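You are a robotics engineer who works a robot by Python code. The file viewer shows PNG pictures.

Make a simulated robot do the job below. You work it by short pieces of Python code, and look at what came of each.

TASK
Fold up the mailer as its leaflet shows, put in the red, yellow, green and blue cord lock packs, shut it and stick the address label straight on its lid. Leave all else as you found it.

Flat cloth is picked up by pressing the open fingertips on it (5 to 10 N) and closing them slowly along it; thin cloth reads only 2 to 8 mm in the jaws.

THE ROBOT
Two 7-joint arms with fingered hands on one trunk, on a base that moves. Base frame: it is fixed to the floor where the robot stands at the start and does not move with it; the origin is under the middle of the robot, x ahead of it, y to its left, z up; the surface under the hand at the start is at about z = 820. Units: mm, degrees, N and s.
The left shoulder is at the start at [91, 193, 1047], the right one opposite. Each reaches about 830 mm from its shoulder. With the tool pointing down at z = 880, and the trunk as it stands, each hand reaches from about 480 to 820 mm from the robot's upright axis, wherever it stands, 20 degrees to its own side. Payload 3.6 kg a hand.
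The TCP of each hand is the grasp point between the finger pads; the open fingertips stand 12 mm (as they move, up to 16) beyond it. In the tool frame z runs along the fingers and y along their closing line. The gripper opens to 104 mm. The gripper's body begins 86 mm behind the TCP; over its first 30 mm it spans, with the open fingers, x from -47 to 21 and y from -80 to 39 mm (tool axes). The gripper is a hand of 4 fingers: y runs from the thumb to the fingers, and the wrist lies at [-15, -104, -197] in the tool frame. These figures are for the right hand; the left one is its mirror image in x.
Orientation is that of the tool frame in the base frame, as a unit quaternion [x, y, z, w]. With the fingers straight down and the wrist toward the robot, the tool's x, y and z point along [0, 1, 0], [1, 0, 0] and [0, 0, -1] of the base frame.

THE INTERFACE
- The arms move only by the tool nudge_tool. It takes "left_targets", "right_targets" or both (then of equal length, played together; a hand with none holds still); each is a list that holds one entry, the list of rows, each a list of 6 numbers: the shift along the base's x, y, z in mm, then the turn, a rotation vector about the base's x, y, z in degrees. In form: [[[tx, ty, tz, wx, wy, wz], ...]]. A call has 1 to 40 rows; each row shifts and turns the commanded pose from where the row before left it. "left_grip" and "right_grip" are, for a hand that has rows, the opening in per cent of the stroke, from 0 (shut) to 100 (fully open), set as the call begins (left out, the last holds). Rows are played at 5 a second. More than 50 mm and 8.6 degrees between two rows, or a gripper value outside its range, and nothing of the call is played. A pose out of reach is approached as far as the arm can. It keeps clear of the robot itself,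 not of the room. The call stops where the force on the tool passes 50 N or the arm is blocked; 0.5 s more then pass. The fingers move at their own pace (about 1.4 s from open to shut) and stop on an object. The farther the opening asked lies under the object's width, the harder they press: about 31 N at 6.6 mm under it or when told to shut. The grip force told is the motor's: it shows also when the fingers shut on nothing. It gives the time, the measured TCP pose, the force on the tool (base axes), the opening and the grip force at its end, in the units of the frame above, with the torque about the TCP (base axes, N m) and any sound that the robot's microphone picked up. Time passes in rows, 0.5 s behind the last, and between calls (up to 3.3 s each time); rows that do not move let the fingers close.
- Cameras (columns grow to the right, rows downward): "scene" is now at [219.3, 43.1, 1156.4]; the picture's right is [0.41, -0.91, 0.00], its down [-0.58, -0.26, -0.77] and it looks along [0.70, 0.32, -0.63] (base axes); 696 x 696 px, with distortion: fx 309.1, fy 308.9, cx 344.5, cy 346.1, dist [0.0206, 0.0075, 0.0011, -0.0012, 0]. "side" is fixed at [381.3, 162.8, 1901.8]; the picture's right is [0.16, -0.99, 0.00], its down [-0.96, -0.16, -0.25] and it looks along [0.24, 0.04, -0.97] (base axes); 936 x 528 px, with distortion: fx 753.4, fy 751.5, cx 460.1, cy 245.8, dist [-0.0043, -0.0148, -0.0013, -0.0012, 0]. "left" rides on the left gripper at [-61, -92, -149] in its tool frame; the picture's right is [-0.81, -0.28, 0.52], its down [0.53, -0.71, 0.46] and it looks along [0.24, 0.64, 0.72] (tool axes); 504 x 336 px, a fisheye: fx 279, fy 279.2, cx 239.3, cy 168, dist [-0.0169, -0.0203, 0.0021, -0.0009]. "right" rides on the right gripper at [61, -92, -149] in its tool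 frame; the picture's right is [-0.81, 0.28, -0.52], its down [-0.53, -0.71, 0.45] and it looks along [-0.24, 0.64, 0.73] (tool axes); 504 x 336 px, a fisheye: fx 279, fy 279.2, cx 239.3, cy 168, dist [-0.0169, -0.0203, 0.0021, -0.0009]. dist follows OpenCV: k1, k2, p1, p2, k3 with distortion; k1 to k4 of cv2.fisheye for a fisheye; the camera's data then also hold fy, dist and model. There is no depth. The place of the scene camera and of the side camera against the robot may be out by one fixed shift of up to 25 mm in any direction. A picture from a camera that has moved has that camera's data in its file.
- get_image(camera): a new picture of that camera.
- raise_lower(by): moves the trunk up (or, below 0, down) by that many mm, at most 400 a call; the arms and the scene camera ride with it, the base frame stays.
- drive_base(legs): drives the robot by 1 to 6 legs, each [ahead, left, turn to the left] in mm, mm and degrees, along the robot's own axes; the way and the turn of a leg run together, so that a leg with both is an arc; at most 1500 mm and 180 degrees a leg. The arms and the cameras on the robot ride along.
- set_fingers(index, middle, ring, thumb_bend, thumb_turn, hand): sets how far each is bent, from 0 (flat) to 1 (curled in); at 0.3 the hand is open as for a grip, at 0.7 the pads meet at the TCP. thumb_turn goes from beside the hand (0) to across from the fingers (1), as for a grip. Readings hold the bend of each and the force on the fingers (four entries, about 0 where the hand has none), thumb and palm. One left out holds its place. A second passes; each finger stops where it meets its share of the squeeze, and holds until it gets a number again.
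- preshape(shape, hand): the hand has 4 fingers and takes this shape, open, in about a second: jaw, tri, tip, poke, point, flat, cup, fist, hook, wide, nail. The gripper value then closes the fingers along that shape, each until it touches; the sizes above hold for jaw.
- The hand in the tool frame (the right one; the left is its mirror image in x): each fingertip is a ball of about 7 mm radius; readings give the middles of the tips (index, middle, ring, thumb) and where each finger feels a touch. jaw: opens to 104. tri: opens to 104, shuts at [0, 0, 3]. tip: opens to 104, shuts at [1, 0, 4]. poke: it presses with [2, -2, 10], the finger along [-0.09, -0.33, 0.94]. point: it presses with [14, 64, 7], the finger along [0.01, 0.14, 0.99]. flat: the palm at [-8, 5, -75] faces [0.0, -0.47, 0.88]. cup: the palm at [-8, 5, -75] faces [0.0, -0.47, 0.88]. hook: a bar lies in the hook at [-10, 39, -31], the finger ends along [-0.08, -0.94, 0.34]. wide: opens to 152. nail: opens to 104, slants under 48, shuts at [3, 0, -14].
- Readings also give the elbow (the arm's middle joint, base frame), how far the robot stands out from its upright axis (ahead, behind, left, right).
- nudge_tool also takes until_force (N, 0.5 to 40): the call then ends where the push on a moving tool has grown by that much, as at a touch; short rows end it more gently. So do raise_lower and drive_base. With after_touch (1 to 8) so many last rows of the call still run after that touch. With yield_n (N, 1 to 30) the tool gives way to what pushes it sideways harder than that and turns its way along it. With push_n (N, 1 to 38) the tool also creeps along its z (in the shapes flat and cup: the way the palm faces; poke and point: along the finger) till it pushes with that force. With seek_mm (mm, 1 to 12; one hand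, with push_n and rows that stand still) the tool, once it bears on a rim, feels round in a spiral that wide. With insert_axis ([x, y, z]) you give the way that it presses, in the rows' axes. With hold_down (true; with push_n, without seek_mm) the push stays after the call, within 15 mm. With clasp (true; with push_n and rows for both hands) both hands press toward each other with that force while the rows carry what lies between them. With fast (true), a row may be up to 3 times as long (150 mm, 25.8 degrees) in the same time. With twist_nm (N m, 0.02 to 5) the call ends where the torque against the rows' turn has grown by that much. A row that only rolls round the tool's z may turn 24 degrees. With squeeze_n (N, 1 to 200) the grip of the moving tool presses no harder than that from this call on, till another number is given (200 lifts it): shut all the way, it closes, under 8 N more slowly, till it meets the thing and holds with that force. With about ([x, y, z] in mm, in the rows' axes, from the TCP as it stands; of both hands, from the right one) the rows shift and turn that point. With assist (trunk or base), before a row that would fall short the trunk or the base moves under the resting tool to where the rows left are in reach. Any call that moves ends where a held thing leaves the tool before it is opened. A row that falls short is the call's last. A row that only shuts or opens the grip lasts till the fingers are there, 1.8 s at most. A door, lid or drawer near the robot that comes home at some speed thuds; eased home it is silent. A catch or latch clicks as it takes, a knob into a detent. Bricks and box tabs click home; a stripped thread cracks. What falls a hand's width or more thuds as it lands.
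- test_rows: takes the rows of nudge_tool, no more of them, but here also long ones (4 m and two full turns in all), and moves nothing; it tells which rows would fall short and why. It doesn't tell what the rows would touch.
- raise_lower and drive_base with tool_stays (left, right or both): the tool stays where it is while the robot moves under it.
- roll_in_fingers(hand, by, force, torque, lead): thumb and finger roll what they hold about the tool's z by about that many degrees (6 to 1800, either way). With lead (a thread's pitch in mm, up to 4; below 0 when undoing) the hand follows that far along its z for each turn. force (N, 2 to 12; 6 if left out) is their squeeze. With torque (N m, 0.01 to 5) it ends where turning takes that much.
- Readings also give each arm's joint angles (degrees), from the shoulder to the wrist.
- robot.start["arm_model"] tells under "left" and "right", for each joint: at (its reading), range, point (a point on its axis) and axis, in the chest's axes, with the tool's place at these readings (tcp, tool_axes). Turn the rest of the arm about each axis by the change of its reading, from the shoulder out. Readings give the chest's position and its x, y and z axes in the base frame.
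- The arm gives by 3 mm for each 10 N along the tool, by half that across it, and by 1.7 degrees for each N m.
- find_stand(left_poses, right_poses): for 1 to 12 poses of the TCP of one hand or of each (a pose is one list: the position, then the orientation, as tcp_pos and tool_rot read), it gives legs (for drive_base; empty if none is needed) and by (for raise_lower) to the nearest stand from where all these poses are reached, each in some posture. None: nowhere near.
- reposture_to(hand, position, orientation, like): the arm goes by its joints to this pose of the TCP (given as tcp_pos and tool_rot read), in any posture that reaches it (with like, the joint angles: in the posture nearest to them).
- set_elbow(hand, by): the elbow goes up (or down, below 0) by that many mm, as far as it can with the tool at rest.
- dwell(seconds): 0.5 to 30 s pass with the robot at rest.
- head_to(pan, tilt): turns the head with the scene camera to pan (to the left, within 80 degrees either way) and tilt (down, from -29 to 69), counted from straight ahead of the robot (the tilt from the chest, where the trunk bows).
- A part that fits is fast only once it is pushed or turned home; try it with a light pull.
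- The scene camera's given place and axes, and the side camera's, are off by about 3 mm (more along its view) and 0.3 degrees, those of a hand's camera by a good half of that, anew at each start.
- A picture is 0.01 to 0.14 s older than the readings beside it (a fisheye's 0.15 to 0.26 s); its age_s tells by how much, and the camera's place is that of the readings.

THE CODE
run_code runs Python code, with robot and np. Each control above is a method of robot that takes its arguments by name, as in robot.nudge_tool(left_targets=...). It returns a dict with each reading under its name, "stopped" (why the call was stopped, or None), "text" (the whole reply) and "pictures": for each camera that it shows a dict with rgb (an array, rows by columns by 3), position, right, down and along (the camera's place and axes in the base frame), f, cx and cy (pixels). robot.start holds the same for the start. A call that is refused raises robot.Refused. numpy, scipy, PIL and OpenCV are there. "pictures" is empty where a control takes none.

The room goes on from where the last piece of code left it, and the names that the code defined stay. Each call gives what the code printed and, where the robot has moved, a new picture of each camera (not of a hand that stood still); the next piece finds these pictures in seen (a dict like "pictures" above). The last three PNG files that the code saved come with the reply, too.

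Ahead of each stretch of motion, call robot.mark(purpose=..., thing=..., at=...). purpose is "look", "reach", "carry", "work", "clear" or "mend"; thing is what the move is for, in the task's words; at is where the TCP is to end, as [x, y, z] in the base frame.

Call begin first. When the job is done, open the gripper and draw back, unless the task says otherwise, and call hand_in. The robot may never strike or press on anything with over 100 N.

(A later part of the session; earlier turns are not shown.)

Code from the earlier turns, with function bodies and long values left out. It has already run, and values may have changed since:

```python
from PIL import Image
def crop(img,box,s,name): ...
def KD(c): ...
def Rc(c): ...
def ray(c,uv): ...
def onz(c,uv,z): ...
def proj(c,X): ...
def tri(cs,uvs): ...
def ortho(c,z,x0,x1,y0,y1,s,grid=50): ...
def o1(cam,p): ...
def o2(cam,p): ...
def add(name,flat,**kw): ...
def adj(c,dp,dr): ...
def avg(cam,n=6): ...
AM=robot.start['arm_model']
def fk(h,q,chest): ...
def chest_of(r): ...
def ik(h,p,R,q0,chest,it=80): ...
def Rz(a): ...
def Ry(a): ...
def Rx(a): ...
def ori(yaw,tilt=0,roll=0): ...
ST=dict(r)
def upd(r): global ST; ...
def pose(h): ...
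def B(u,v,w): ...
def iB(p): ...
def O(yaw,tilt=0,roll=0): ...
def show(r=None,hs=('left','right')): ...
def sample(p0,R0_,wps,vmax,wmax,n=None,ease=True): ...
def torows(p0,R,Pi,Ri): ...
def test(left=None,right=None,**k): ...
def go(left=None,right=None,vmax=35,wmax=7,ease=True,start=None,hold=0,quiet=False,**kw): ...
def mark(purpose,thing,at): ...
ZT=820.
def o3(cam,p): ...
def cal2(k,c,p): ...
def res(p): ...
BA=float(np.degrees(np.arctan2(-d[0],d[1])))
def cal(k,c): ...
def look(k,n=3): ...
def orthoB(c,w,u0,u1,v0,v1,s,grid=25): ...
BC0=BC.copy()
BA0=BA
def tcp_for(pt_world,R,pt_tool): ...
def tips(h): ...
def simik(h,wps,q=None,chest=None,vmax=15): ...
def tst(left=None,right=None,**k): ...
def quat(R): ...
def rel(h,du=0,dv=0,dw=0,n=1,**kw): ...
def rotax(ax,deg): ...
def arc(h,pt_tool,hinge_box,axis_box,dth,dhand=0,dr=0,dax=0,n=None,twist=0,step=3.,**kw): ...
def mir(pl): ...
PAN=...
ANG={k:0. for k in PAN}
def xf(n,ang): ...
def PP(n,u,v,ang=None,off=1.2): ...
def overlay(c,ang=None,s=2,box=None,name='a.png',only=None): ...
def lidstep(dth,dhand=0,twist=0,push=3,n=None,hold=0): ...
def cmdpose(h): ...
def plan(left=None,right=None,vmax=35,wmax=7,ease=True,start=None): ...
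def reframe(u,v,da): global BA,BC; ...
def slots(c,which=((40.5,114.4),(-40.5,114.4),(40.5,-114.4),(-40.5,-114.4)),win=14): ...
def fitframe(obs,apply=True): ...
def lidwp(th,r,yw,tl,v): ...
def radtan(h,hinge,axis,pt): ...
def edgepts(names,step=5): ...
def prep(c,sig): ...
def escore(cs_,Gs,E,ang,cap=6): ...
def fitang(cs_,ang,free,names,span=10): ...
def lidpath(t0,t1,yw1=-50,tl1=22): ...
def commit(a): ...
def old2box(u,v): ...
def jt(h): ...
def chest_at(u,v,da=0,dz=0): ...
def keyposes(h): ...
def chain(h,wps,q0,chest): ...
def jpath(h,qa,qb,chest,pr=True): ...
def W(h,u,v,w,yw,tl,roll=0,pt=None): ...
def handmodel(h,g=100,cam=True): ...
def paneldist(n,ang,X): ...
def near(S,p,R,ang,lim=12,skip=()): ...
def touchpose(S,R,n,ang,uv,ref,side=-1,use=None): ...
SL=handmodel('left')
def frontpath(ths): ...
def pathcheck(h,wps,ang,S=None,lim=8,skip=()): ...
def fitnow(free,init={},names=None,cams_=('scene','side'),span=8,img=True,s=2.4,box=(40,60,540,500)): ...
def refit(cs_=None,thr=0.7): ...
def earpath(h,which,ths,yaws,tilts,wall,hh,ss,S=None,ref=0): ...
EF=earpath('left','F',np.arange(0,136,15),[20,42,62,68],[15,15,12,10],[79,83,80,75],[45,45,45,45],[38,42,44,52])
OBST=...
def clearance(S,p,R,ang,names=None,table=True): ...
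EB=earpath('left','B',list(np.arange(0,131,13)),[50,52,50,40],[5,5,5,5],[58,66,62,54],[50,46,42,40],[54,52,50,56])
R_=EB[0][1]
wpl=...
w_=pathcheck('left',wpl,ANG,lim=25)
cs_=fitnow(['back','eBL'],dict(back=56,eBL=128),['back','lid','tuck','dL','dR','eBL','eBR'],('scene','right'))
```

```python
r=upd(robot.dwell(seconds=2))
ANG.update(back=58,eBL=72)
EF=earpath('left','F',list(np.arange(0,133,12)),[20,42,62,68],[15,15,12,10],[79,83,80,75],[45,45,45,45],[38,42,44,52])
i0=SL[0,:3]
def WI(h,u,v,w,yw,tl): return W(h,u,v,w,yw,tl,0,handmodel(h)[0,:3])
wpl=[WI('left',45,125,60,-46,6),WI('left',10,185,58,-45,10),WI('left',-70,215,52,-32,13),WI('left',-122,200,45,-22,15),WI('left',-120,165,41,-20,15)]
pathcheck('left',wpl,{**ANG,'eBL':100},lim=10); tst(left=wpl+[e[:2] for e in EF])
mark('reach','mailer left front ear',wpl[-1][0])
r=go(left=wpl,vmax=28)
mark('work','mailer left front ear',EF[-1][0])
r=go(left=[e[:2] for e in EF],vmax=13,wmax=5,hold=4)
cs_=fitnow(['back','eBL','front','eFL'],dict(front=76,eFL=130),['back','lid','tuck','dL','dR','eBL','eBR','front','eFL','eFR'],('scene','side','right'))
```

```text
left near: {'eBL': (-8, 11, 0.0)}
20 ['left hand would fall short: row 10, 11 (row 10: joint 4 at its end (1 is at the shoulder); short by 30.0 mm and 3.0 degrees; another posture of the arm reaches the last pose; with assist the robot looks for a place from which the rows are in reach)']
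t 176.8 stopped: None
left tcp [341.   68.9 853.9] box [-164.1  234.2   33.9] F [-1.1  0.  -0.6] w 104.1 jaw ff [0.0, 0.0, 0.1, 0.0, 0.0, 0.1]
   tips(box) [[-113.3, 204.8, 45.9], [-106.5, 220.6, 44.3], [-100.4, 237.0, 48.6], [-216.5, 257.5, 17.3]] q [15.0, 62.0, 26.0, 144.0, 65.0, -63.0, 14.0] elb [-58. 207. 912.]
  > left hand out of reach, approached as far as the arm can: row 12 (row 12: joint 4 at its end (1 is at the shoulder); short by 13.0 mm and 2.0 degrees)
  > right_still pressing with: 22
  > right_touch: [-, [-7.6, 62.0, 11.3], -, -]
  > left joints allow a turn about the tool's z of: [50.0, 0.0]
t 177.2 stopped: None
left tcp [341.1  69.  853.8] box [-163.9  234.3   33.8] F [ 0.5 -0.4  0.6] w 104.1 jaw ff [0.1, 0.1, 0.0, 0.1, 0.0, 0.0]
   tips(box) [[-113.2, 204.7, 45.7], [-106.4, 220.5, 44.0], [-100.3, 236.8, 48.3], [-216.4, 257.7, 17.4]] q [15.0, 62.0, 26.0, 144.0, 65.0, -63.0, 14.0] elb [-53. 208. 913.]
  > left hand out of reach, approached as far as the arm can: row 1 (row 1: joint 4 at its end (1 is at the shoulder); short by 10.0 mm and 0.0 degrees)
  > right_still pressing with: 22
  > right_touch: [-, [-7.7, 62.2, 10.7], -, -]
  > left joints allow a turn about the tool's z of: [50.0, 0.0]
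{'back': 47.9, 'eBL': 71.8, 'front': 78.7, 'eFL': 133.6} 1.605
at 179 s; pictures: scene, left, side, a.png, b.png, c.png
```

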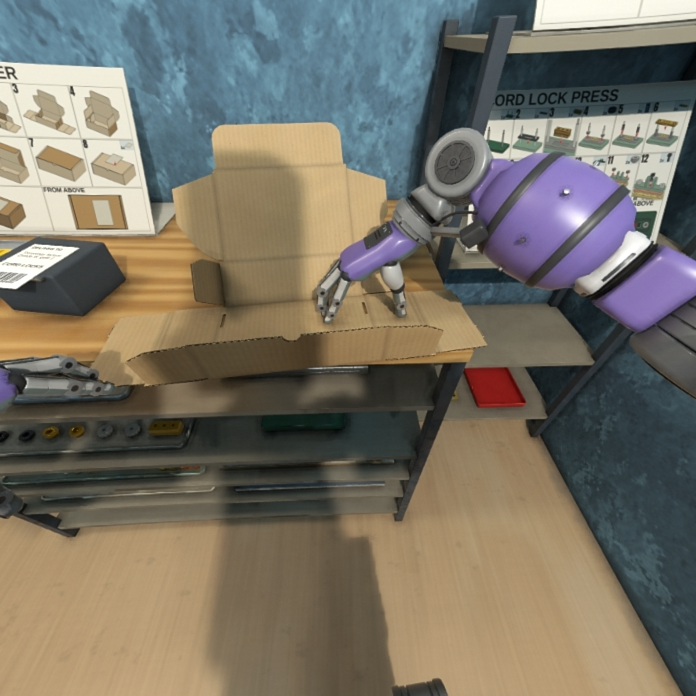

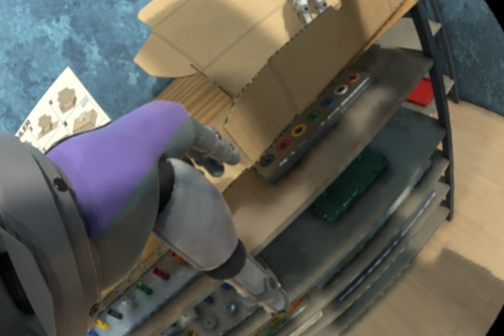

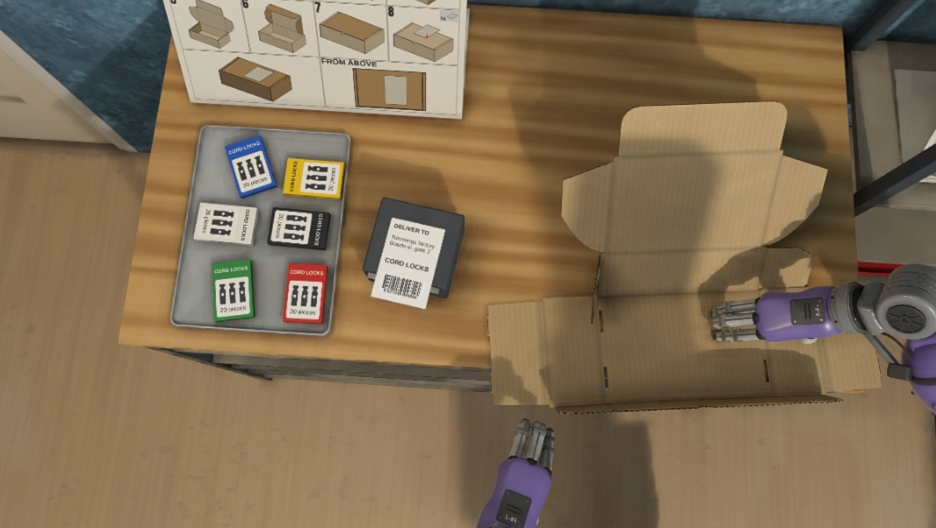

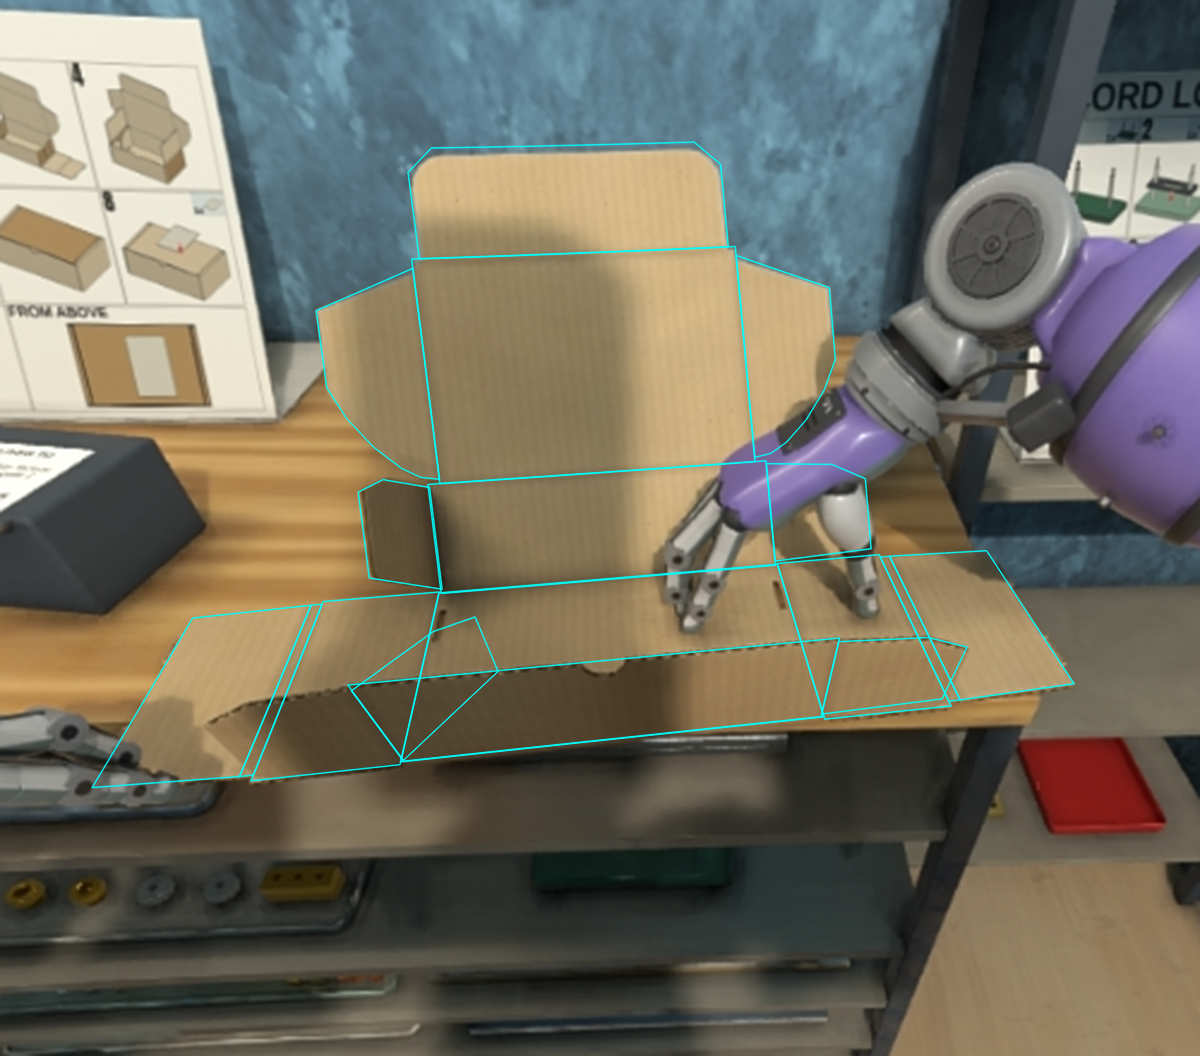

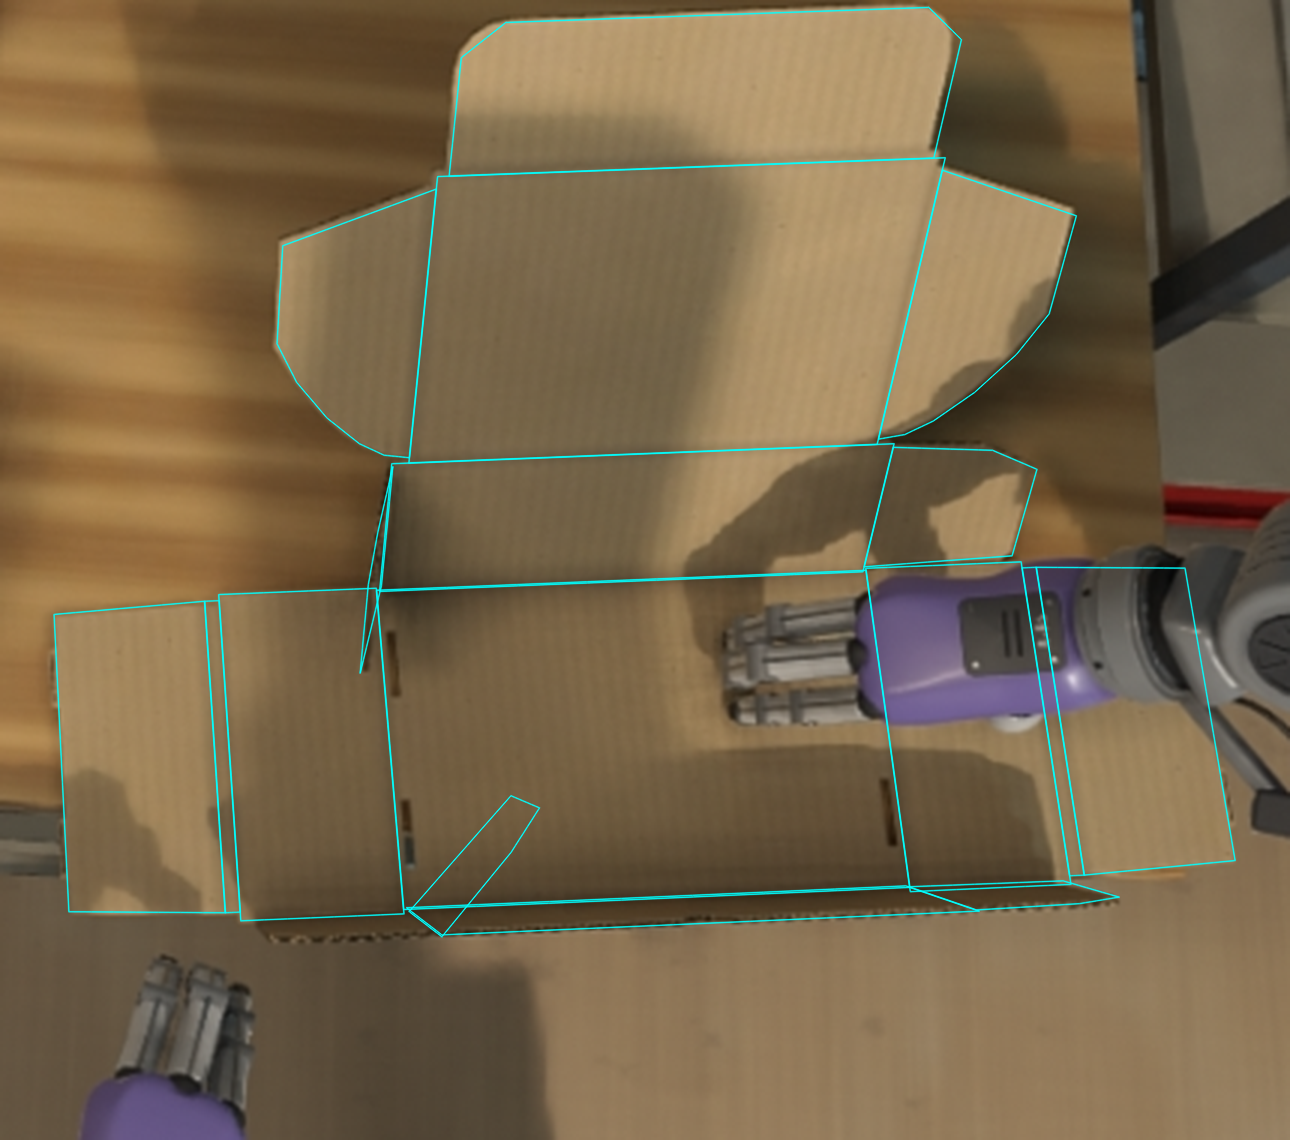

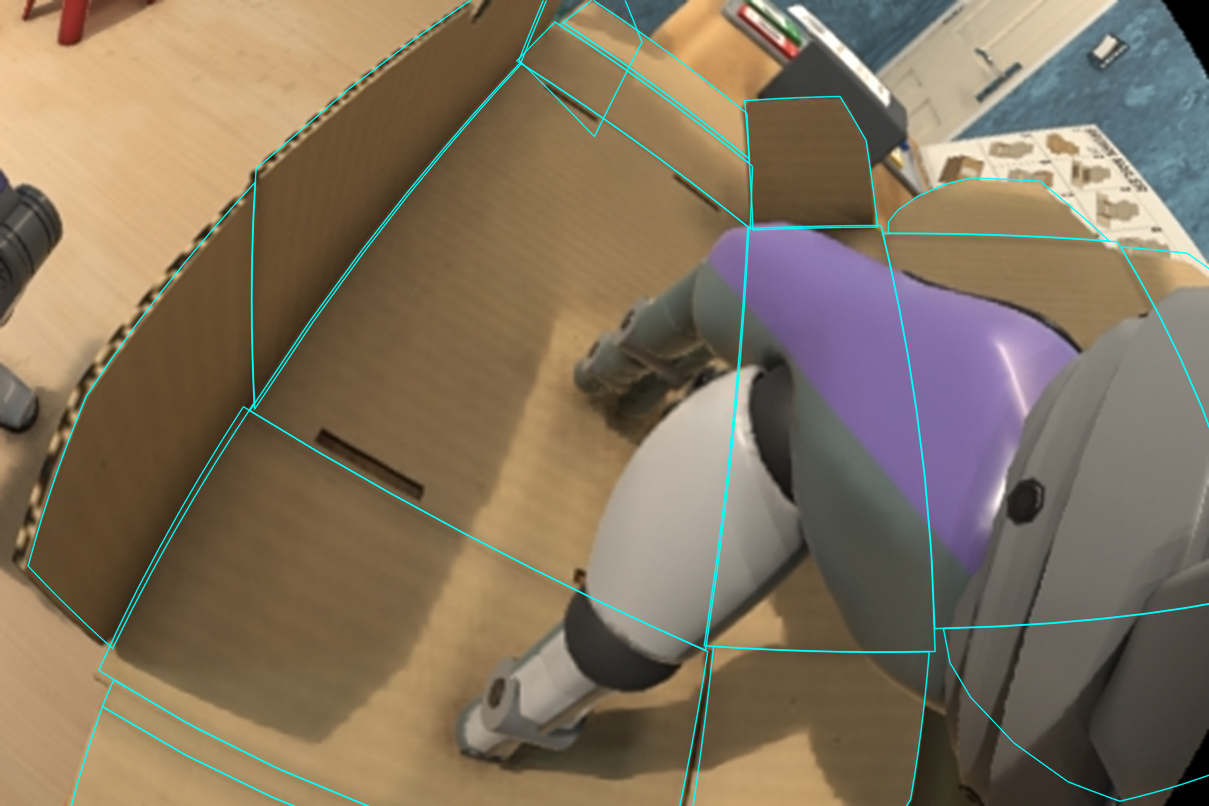

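```python
ANG.update(eFL=0)
def ok(left=None,right=None,**k):
    a=plan(left,right,**k); t=robot.test_rows(**a)['text'].split('\n'); bad=[l[:300] for l in t if 'short' in l]
    if bad: raise Exception('test: '+str(bad))
def go(left=None,right=None,vmax=35,wmax=7,ease=True,start=None,hold=0,quiet=False,**kw):
    ok(left,right,vmax=vmax,wmax=wmax,ease=ease,start=start)
    a=plan(left,right,vmax,wmax,ease,start)
    for k in a: a[k][0]+= [[0.]*6]*hold
    r=upd(robot.nudge_tool(**a,**kw))
    if not quiet: show(r,[k[:-8] for k in a])
    if 'out of reach' in r['text']: raise Exception('fell short')
    return r
EF=earpath('left','F',list(np.arange(0,133,12)),[42,50,62,68],[8,10,10,10],[79,83,80,75],[45,45,45,45],[34,42,44,52])
for p,R,a,d in EF[:4]: print(a['eFL'],d,iB(p+SL[:4,:3]@R.T).round().tolist(),near(SL,p,R,a))
wpl=[WI('left',-124,192,44,-38,9),(EF[0][0]+Rz(BA)@np.array([-6,3,0]),EF[0][1])]
pathcheck('left',wpl,ANG,lim=10); ok(left=wpl+[e[:2] for e in EF])
mark('work','mailer left front ear',EF[-1][0])
r=go(left=wpl+[e[:2] for e in EF],vmax=14,wmax=5,hold=6)
cs_=fitnow(['front','eFL'],dict(front=76,eFL=130),['front','eFL','eFR'],('scene','side','right'))
```

```text
0 38.5 [[-122.0, 152.0, 38.0], [-110.0, 164.0, 37.0], [-98.0, 177.0, 41.0], [-205.0, 235.0, 23.0]] {'eFL': (0, 17)}
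12 33.0 [[-108.0, 160.0, 41.0], [-95.0, 172.0, 40.0], [-83.0, 184.0, 45.0], [-187.0, 246.0, 25.0]] {'eFL': (0, 17)}
24 26.0 [[-91.0, 164.0, 44.0], [-77.0, 175.0, 43.0], [-65.0, 186.0, 48.0], [-167.0, 252.0, 27.0]] {'eFL': (0, 17)}
36 18.5 [[-73.0, 162.0, 47.0], [-59.0, 172.0, 46.0], [-47.0, 183.0, 50.0], [-146.0, 253.0, 28.0]] {'eFL': (0, 16)}
left near: {'eFL': (6, 17, 0.86)}
t 187.0 stopped: None
left tcp [458.8   2.2 869.1] box [-62.  145.3  49.1] F [ 0.4  0.1 -0.1] w 101.1 jaw ff [0.6, 0.0, 0.0, 0.1, 0.0, 0.1]
   tips(box) [[-45.0, 88.4, 56.7], [-29.3, 95.3, 55.0], [-14.3, 101.0, 59.1], [-84.5, 199.2, 36.9]] q [80.0, 48.0, -29.0, 107.0, 91.0, -78.0, -29.0] elb [148. 198. 914.]
  > left_mean force: [0.12, 0.32, 0.25]
  > left_touch: [[-10.5, 66.4, 7.1], -, -, -]
  > right_mean force: [3.06, 0.77, 22.44]
  > right_still pressing with: 22
  > right_touch: [-, [-8.4, 61.9, 10.9], -, -]
  > left joints allow a turn about the tool's z of: [150.0, -180.0]
{'front': 72.4, 'eFL': 129.0} 1.787
at 189 s; pictures: scene, left, side, a.png, b.png, c.png
```

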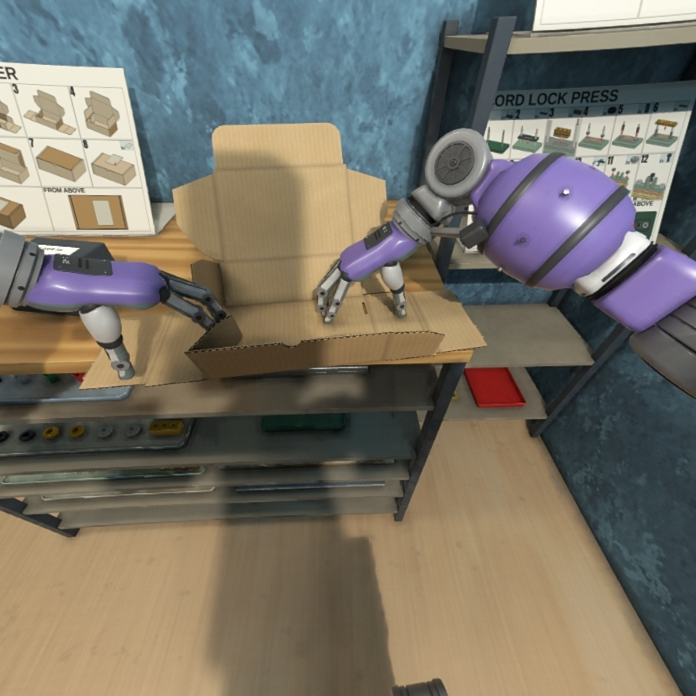

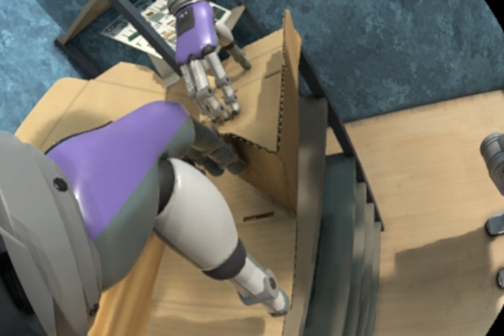

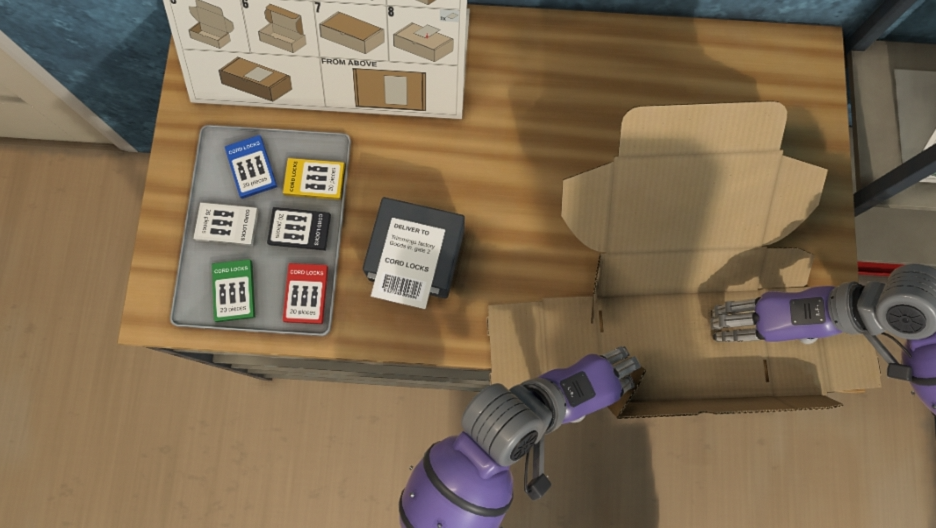

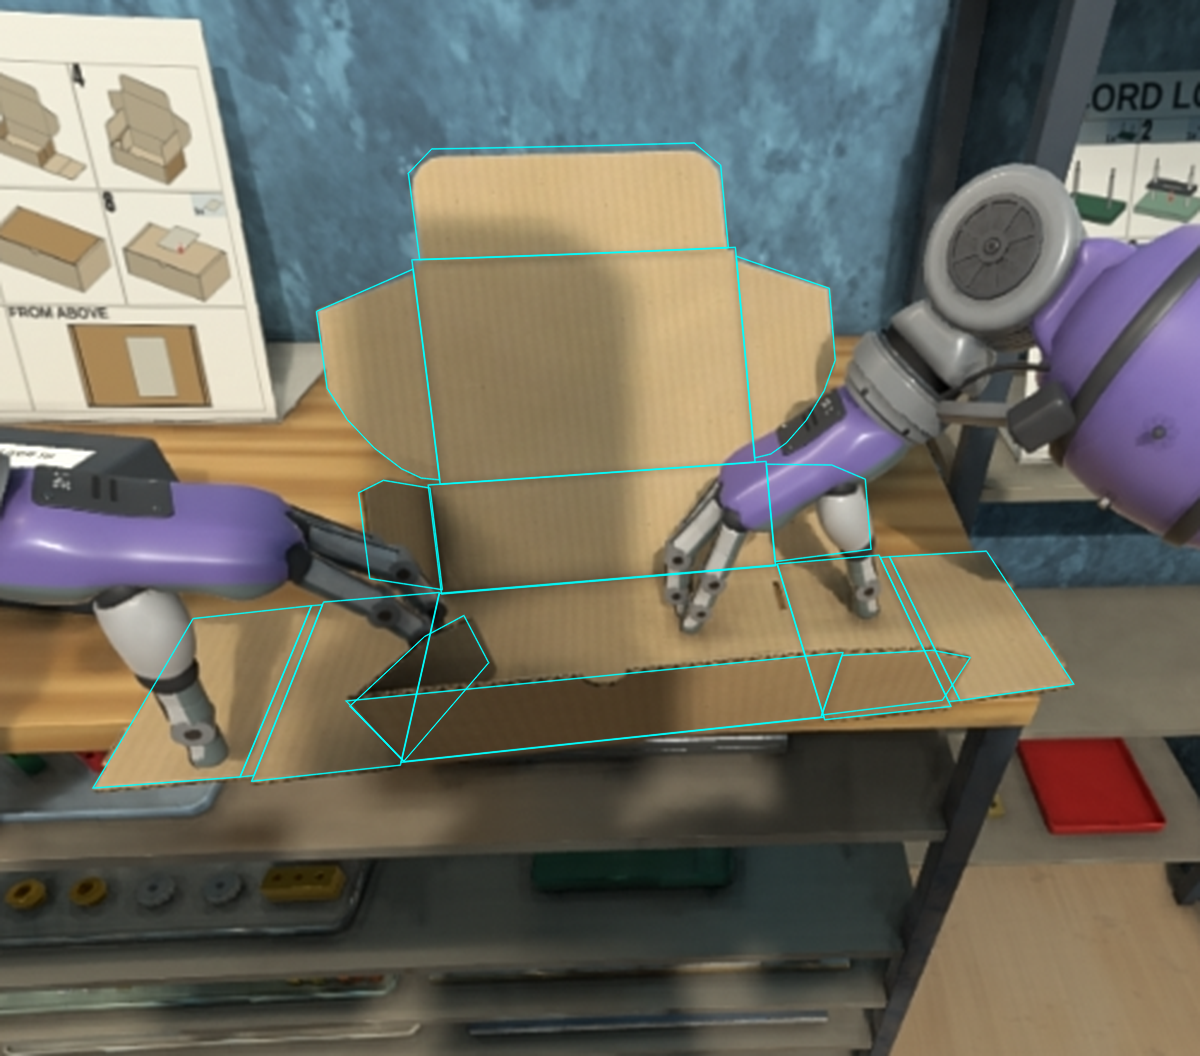

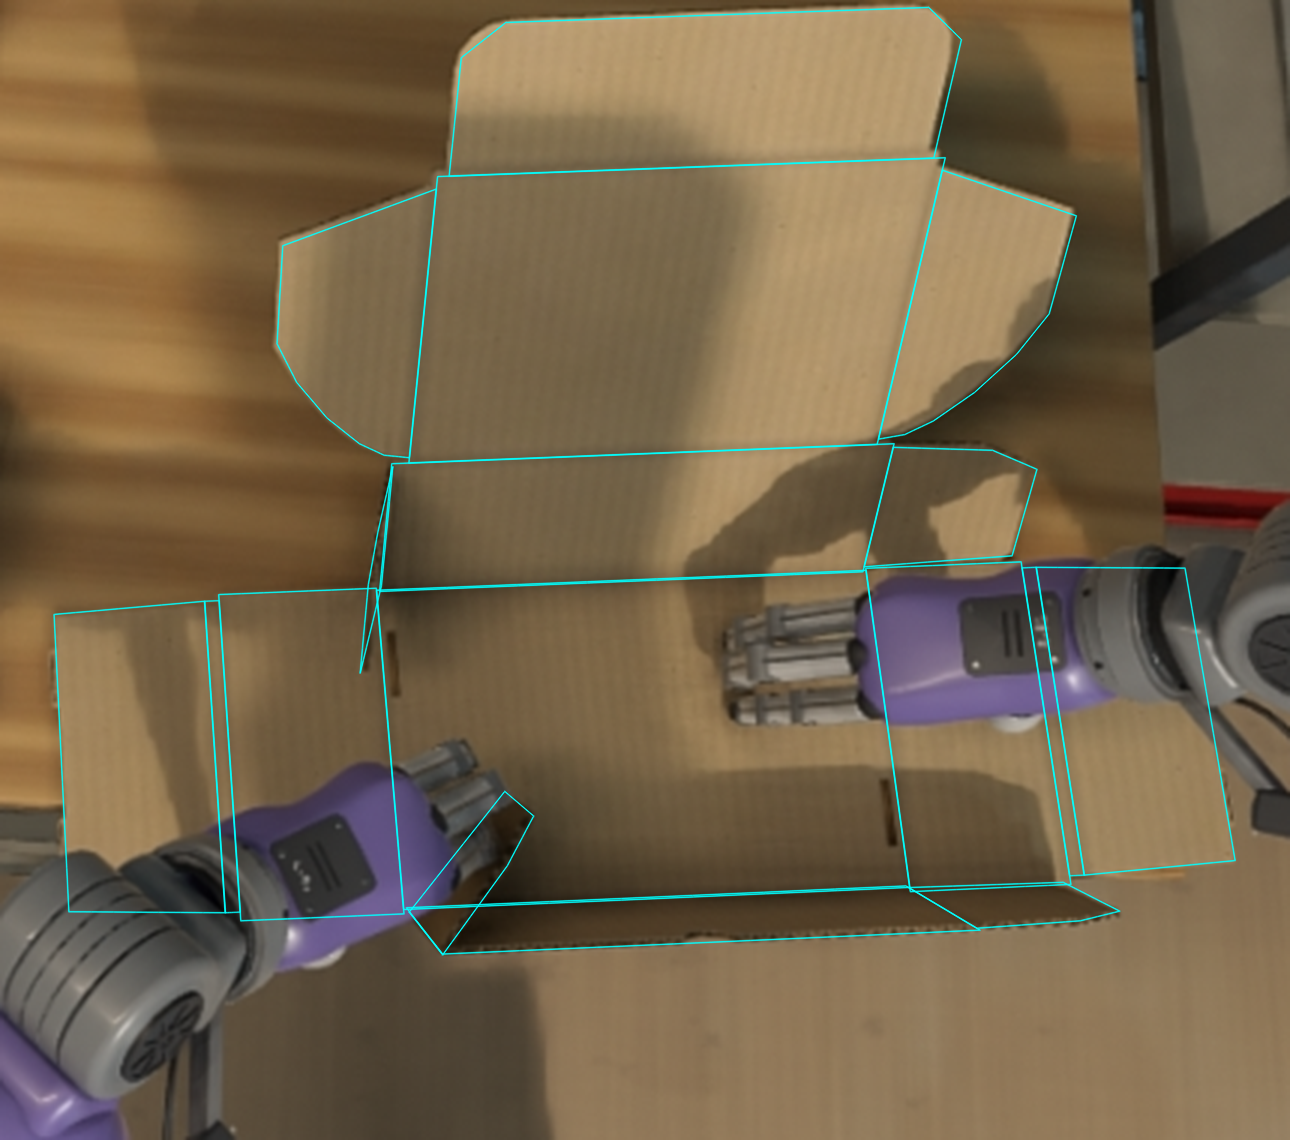

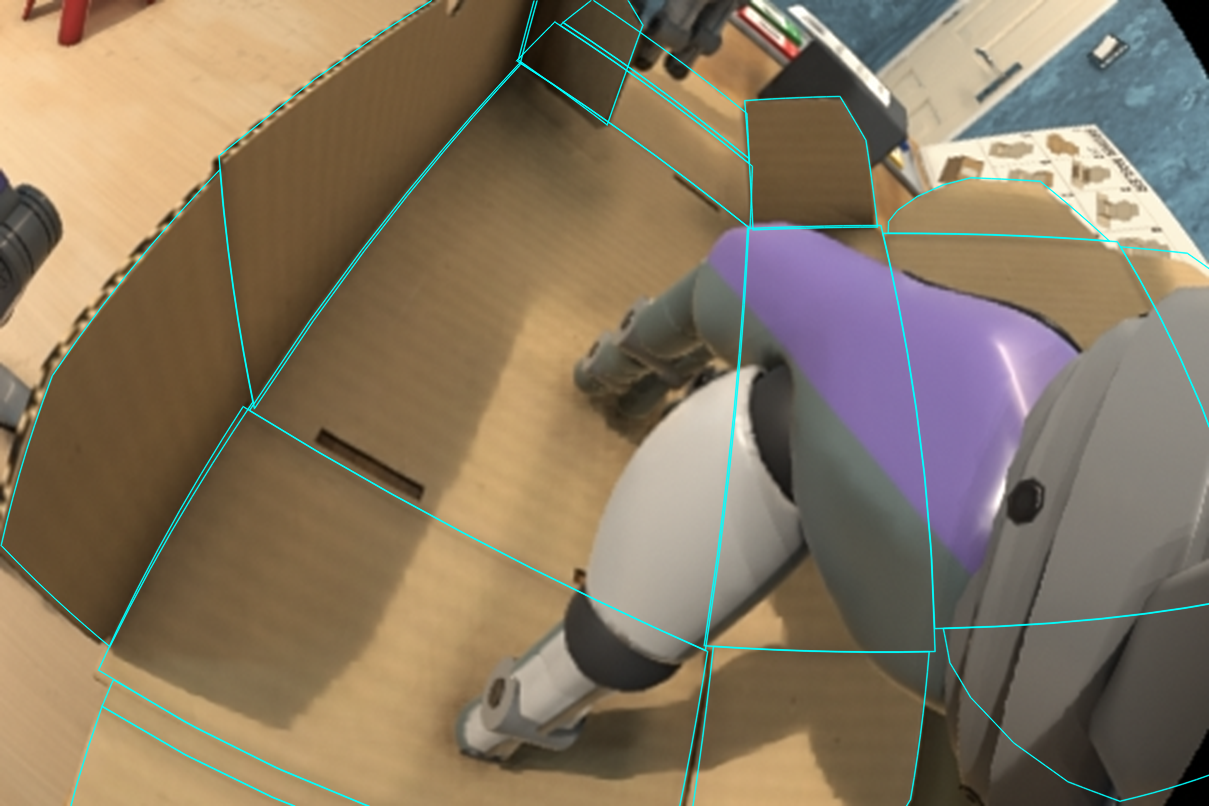

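```python
cs=[look('scene'),look('side'),look('left'),look('right')]
overlay(cs[0],ANG,1.8,(0,0,696,696),'a.png'); overlay(cs[1],ANG,1.6,None,'b.png')
Image.fromarray(np.concatenate([cs[2]['rgb'],cs[3]['rgb']],1)).resize((1512,504)).save('c.png')
show(); print(PAN); print(OBST)
```

```text
t 187.0 stopped: None
left tcp [458.8   2.2 869.1] box [-62.  145.3  49.1] F [ 0.4  0.1 -0.1] w 101.1 jaw ff [0.6, 0.0, 0.0, 0.1, 0.0, 0.1]
   tips(box) [[-45.0, 88.4, 56.7], [-29.3, 95.3, 55.0], [-14.3, 101.0, 59.1], [-84.5, 199.2, 36.9]] q [80.0, 48.0, -29.0, 107.0, 91.0, -78.0, -29.0] elb [148. 198. 914.]
right tcp [ 582.5 -230.4  832.9] box [  12.7 -107.3   12.9] F [ 1.8  1.1 22.7] w 96.2 jaw ff [0.0, 22.1, 0.0, 0.1, 0.1, 0.0]
   tips(box) [[9.1, -49.7, 11.4], [27.0, -49.1, 10.8], [43.8, -48.8, 14.3], [10.6, -167.4, 10.6]] q [102.0, 36.0, -55.0, 81.0, 94.0, -80.0, -48.0] elb [ 409. -531.  959.]
  > left_mean force: [0.12, 0.32, 0.25]
  > left_touch: [[-10.5, 66.4, 7.1], -, -, -]
  > right_mean force: [3.06, 0.77, 22.44]
  > right_still pressing with: 22
  > right_touch: [-, [-8.4, 61.9, 10.9], -, -]
  > left joints allow a turn about the tool's z of: [150.0, -180.0]
{'base': (None, [(-76, -119.5), (76, -119.5), (76, 119.5), (-76, 119.5)], None, None), 'front': ('base', [(-76, -118), (-152, -118), (-152, 118), (-76, 118)], (-76, 0), (0, 1)), 'back': ('base', [(76, -118), (151, -118), (151, 118), (76, 118)], (76, 0), (0, -1)), 'lid': ('back', [(151, -110), (300, -110), (300, 110), (151, 110)], (151, 0), (0, -1)), 'tuck': ('lid', [(300, -105), (355, -105), (370, -88), (370, 88), (355, 105), (300, 105)], (300, 0), (0, -1)), 'eFL': ('front', [(-79, 118), (-149, 118), (-145, 166), (-133, 190), (-82, 190)], (0, 118), (1, 0)), 'eBL': ('back', [(79, 118), (149, 118), (145, 166), (133, 190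), (82, 190)], (0, 118), (1, 0)), 'dL': ('lid', [(154, 110), (156, 122), (163, 134), (178, 150), (198, 165), (219, 175), (269, 175), (294, 110)], (0, 110), (1, 0)), 'oL': ('base', [(-78, 119.5), (77, 119.5), (77, 196), (-78, 196)], (0, 119.5), (1, 0)), 'sL': ('oL', [(-74, 196), (74, 196), (74, 203), (-74, 203)], (0, 196), (1, 0)), 'iL': ('sL', [(-74, 203), (74, 203), (70.5, 276), (-70.5, 276)], (0, 203), (1, 0)), 'eFR': ('front', [(-79, -118), (-149, -118), (-145, -166), (-133, -190), (-82, -190)], (0, -118), (-1, 0)), 'eBR': ('back', [(79, -118), (149, -118), (145, -166), (133, -190), (82, -190)], (0, -118), (-1, 0)), 'dR': ('lid', [(154, -110), (156, -122), (163, -134), (178, -150), (198, -165), (219, -175), (269, -175), (294, -110)], (0, -110), (-1, 0)), 'oR': ('base', [(-78, -119.5), (77, -119.5), (77, -196), (-78, -196)], (0, -119.5), (-1, 0)), 'sR': ('oR', [(-74, -196), (74, -196), (74, -203), (-74, -203)], (0, -196), (-1, 0)), 'iR': ('sR', [(-74, -203), (74, -203), (70.5, -276), (-70.5, -276)], (0, -203), (-1, 0))}
[('table', (-200, -279, -30), (378, 785, 0)), ('printer', (-102, 305, 0), (35, 440, 78)), ('label', (-136, 343, 68), (0, 428, 80)), ('post', (75, -316, -900), (102, -289, 600)), ('leaflet', (175, 315, 0), (380, 760, 300))]
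at 193 s; pictures: a.png, b.png, c.png
```

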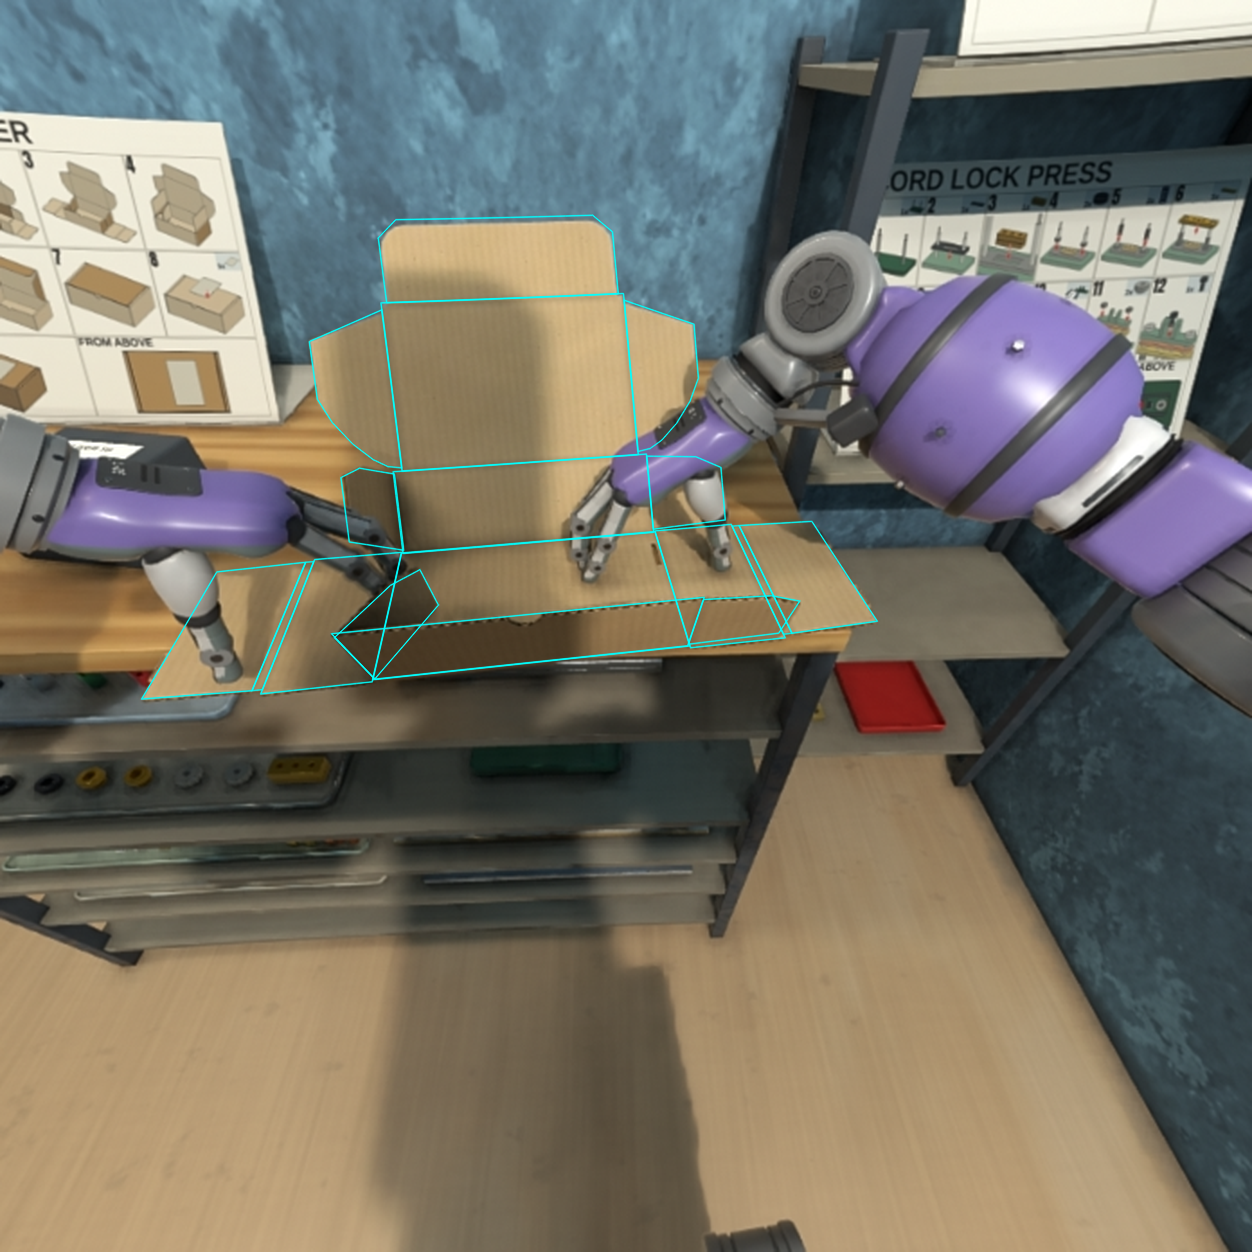

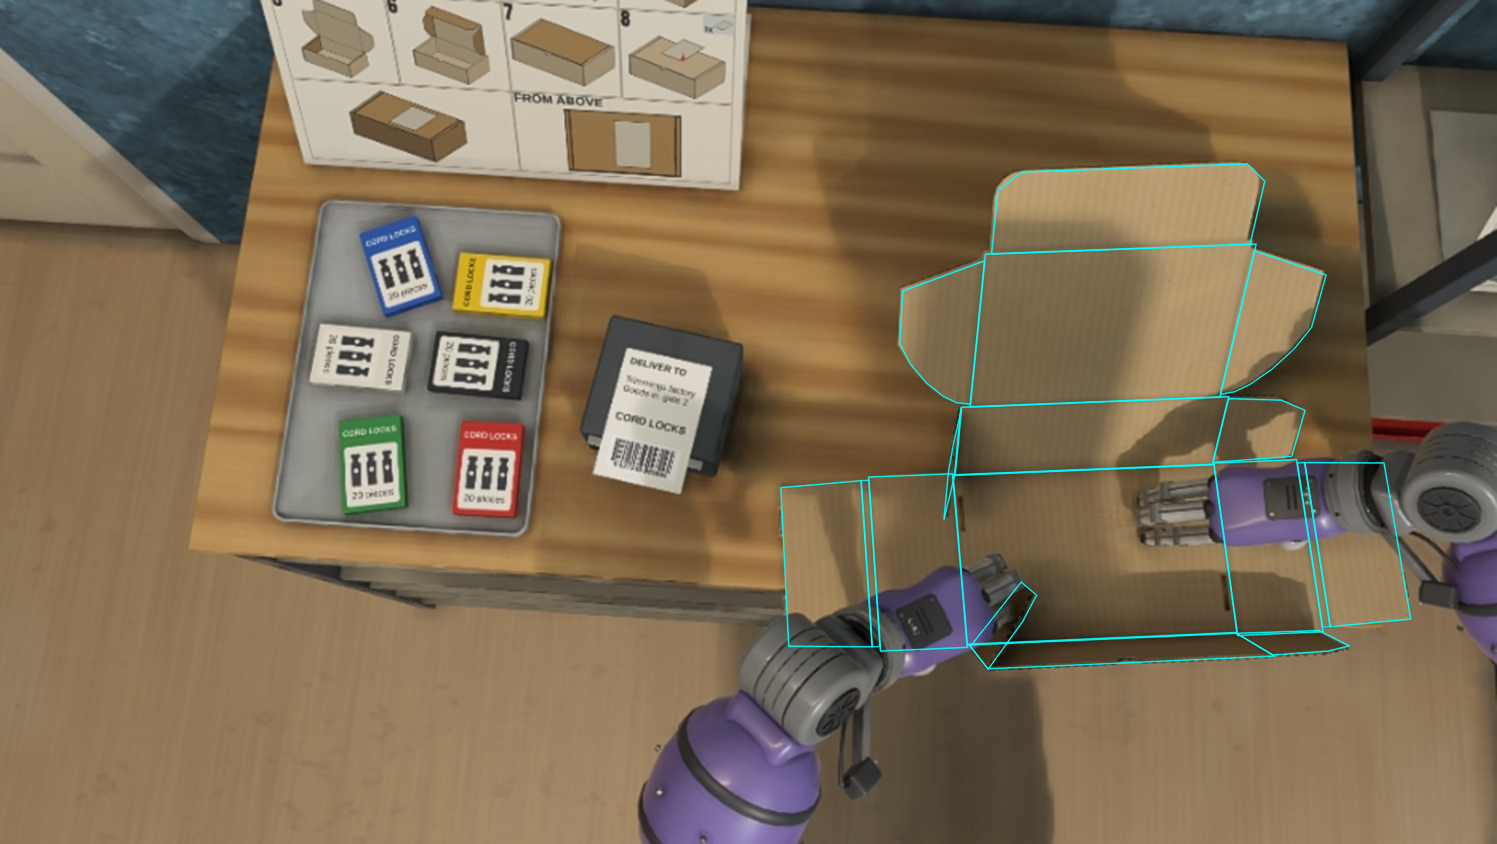

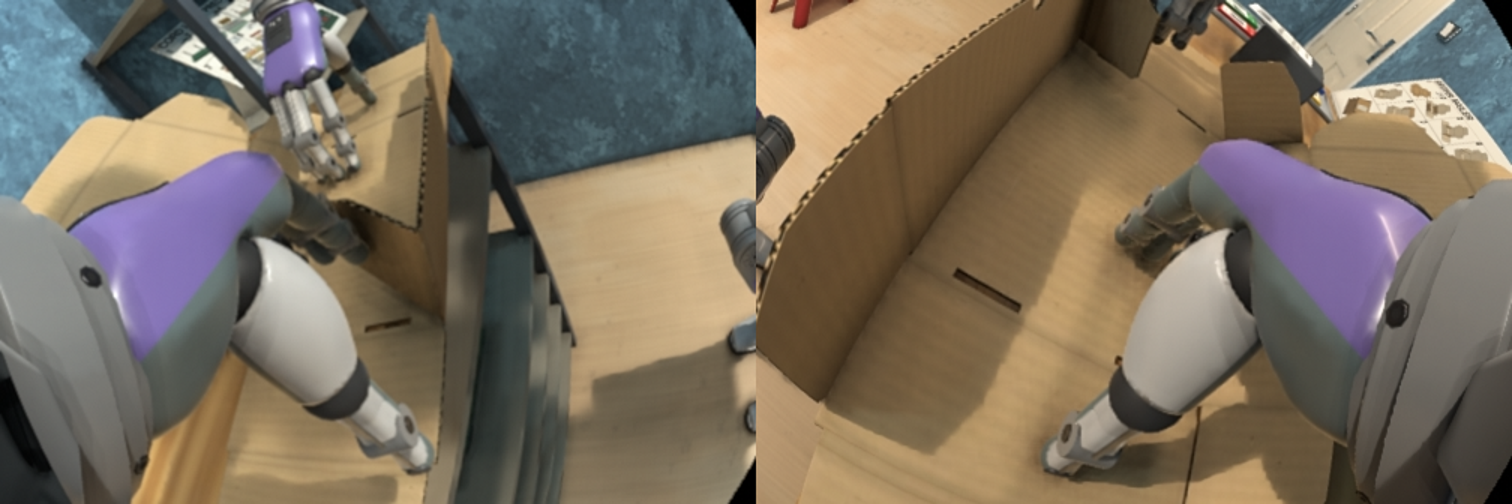

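```python
print(AM['right']['range'],AM['left']['range'])
SRm=handmodel('right')
ch=chest_of(ST)
for (u,v,yw,tl) in [(-25,-85,70,-2),(-30,-90,60,-2),(-30,-95,75,-2),(-25,-100,85,-2),(-30,-100,65,-2),(-35,-100,70,-2),(-20,-95,55,-2)]:
    p,R=W('right',u,v,10,yw,tl)
    q,e,elb=simik('right',[(p+[0,0,15],R),(p,R)])
    s=''
    for l in (30,35,40,45,50):
        a={**ANG,'back':92,'lid':l,'front':79}
        n=near(SRm,p,R,a,15,('base','oR','sR','iR','table'))
        s+=f'\n    lid{l} {n}'
    print((u,v,yw,tl),q,e,elb,s)
```

```text
[[-66.0, 170.0], [-23.0, 147.0], [-147.0, 147.0], [2.0, 144.0], [-164.0, 164.0], [-115.0, 115.0], [-172.0, 172.0]] [[-66.0, 170.0], [-23.0, 147.0], [-147.0, 147.0], [2.0, 144.0], [-164.0, 164.0], [-115.0, 115.0], [-172.0, 172.0]]
(-25, -85, 70, -2) [100.  52. -60. 108.  89. -70. -18.] 0.0 [ 374. -612.  975.] 
    lid30 {'eFR': (-3, 3)}
    lid35 {'eFR': (-3, 3)}
    lid40 {'eFR': (-3, 3)}
    lid45 {'eFR': (-3, 3), 'dR': (11, 33)}
    lid50 {'eFR': (-3, 3), 'dR': (3, 33)}
(-30, -90, 60, -2) [100.  55. -61. 115.  82. -68.  -2.] 0.0 [ 365. -625.  978.] 
    lid30 {'eFR': (-1, 24)}
    lid35 {'eFR': (-1, 24)}
    lid40 {'eFR': (-1, 24)}
    lid45 {'eFR': (-1, 24)}
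    lid50 {'eFR': (-1, 24)}
(-30, -95, 75, -2) [100.  53. -59. 105.  93. -72. -26.] 0.0 [ 371. -616.  976.] 
    lid30 {'eFR': (9, 24)}
    lid35 {'eFR': (9, 24)}
    lid40 {'eFR': (9, 24)}
    lid45 {'eFR': (9, 24), 'dR': (12, 33)}
    lid50 {'eFR': (9, 24), 'dR': (4, 33)}
(-25, -100, 85, -2) [102.  50. -60.  97.  99. -77. -41.] 0.0 [ 382. -601.  977.] 
    lid30 {}
    lid35 {}
    lid40 {'dR': (9, 33)}
    lid45 {'dR': (3, 32)}
    lid50 {'dR': (-6, 32)}
(-30, -100, 65, -2) [ 99.  56. -59. 112.  87. -69. -12.] 0.0 [ 362. -628.  977.] 
    lid30 {'eFR': (-1, 24)}
    lid35 {'eFR': (-1, 24)}
    lid40 {'eFR': (-1, 24)}
    lid45 {'eFR': (-1, 24)}
    lid50 {'eFR': (-1, 24), 'dR': (12, 32)}
(-35, -100, 70, -2) [ 99.  56. -59. 110.  90. -70. -19.] 0.0 [ 363. -627.  978.] 
    lid30 {'eFR': (4, 24)}
    lid35 {'eFR': (4, 24)}
    lid40 {'eFR': (4, 24)}
    lid45 {'eFR': (4, 24)}
    lid50 {'eFR': (4, 24), 'dR': (11, 32)}
(-20, -95, 55, -2) [101.  55. -62. 116.  79. -68.   3.] 0.0 [ 365. -625.  980.] 
    lid30 {'eFR': (-3, 24)}
    lid35 {'eFR': (-3, 24)}
    lid40 {'eFR': (-3, 24)}
    lid45 {'eFR': (-3, 24)}
    lid50 {'eFR': (-3, 24), 'dR': (13, 32)}
at 193 s; pictures: none, as the robot has not moved
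```

```python
SLm=handmodel('left')
def lidpose(b,l,yw=-72,tl=20,ub=267,vb=138):
    a={**ANG,'back':b,'lid':l,'front':79,'eFL':72}; R=O(yw,tl)
    p,d=touchpose(SLm,R,'dL',a,(ub,vb),0,use=range(22)); return p,R,a,d
LP=[lidpose(*x) for x in [(48,3),(60,2),(75,1),(94,0),(95,15),(95,30),(95,43)]]
q=None
for p,R,a,d in LP:
    q,e,elb=simik('left',[(p,R)],q)
    print(a['back'],a['lid'],iB(p+R@SLm[0,:3]).round(),d,q,e,near(SLm,p,R,a,15))
t0=iB(LP[0][0]+LP[0][1]@SLm[0,:3])
wl1=[WI('left',-36,106,80,-68,10),WI('left',-10,128,122,-70,14)]
wl2=[WI('left',100,142,178,-72,20),WI('left',t0[0]-8,142,184,-72,20),WI('left',t0[0]+9,t0[1],t0[2]+10,-72,20),WI('left',t0[0]+8,t0[1],t0[2],-72,20)]
a0={**ANG,'eFL':72,'front':79,'lid':3}
pathcheck('left',wl1+wl2,a0,lim=14)
tst(left=wl1+wl2+[(p,R) for p,R,a,d in LP],vmax=48)
pr,Rr=W('right',-22,-92,10,80,-2)
print(near(SRm,pr,Rr,LP[-1][2],20))
tst(right=[(pose('right')[0]+[0,0,14],pose('right')[1]),(pr+[0,0,12],Rr),(pr,Rr)])
```

```text
48 3 [216. 138. 134.] 21.0 [119.  21. -39.  24.  96. -87. -74.] 88.4 {'dL': (0, 5)}
60 2 [184. 138. 160.] 18.0 [124.  20. -36.  19.  92. -91. -75.] 59.2 {'dL': (0, 5)}
75 1 [136. 138. 183.] 13.0 [126.  21. -34.  19.  91. -94. -73.] 14.6 {'dL': (0, 5)}
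94 0 [ 71. 138. 192.] 8.0 [113.  35. -36.  57. 103. -91. -54.] 0.0 {'dL': (0, 0)}
95 15 [ 37. 138. 188.] 8.0 [108.  43. -37.  70. 108. -87. -48.] 0.0 {'dL': (0, 0)}
95 30 [  9. 138. 176.] 8.0 [103.  48. -37.  80. 111. -83. -46.] 0.0 {'dL': (0, 0)}
95 43 [-11. 138. 159.] 8.0 [ 98.  52. -35.  87. 112. -80. -45.] 0.0 {'dL': (0, 0)}
left near: {'dL': (4, 0, 0.9)}
17 ['left hand would fall short: row 7, 8, 9 (row 7: the arm is stretched; short by 32.0 mm and 0.0 degrees; another posture of the arm reaches the last pose; with assist the robot looks for a place from which the rows are in reach)']
{'base': (1, 1), 'lid': (19, 31), 'dR': (-4, 33), 'oR': (12, 3), 'sR': (8, 3), 'iR': (7, 3), 'table': (3, 1)}
5 ['every row is in reach']
at 196 s; pictures: scene, left, side
```

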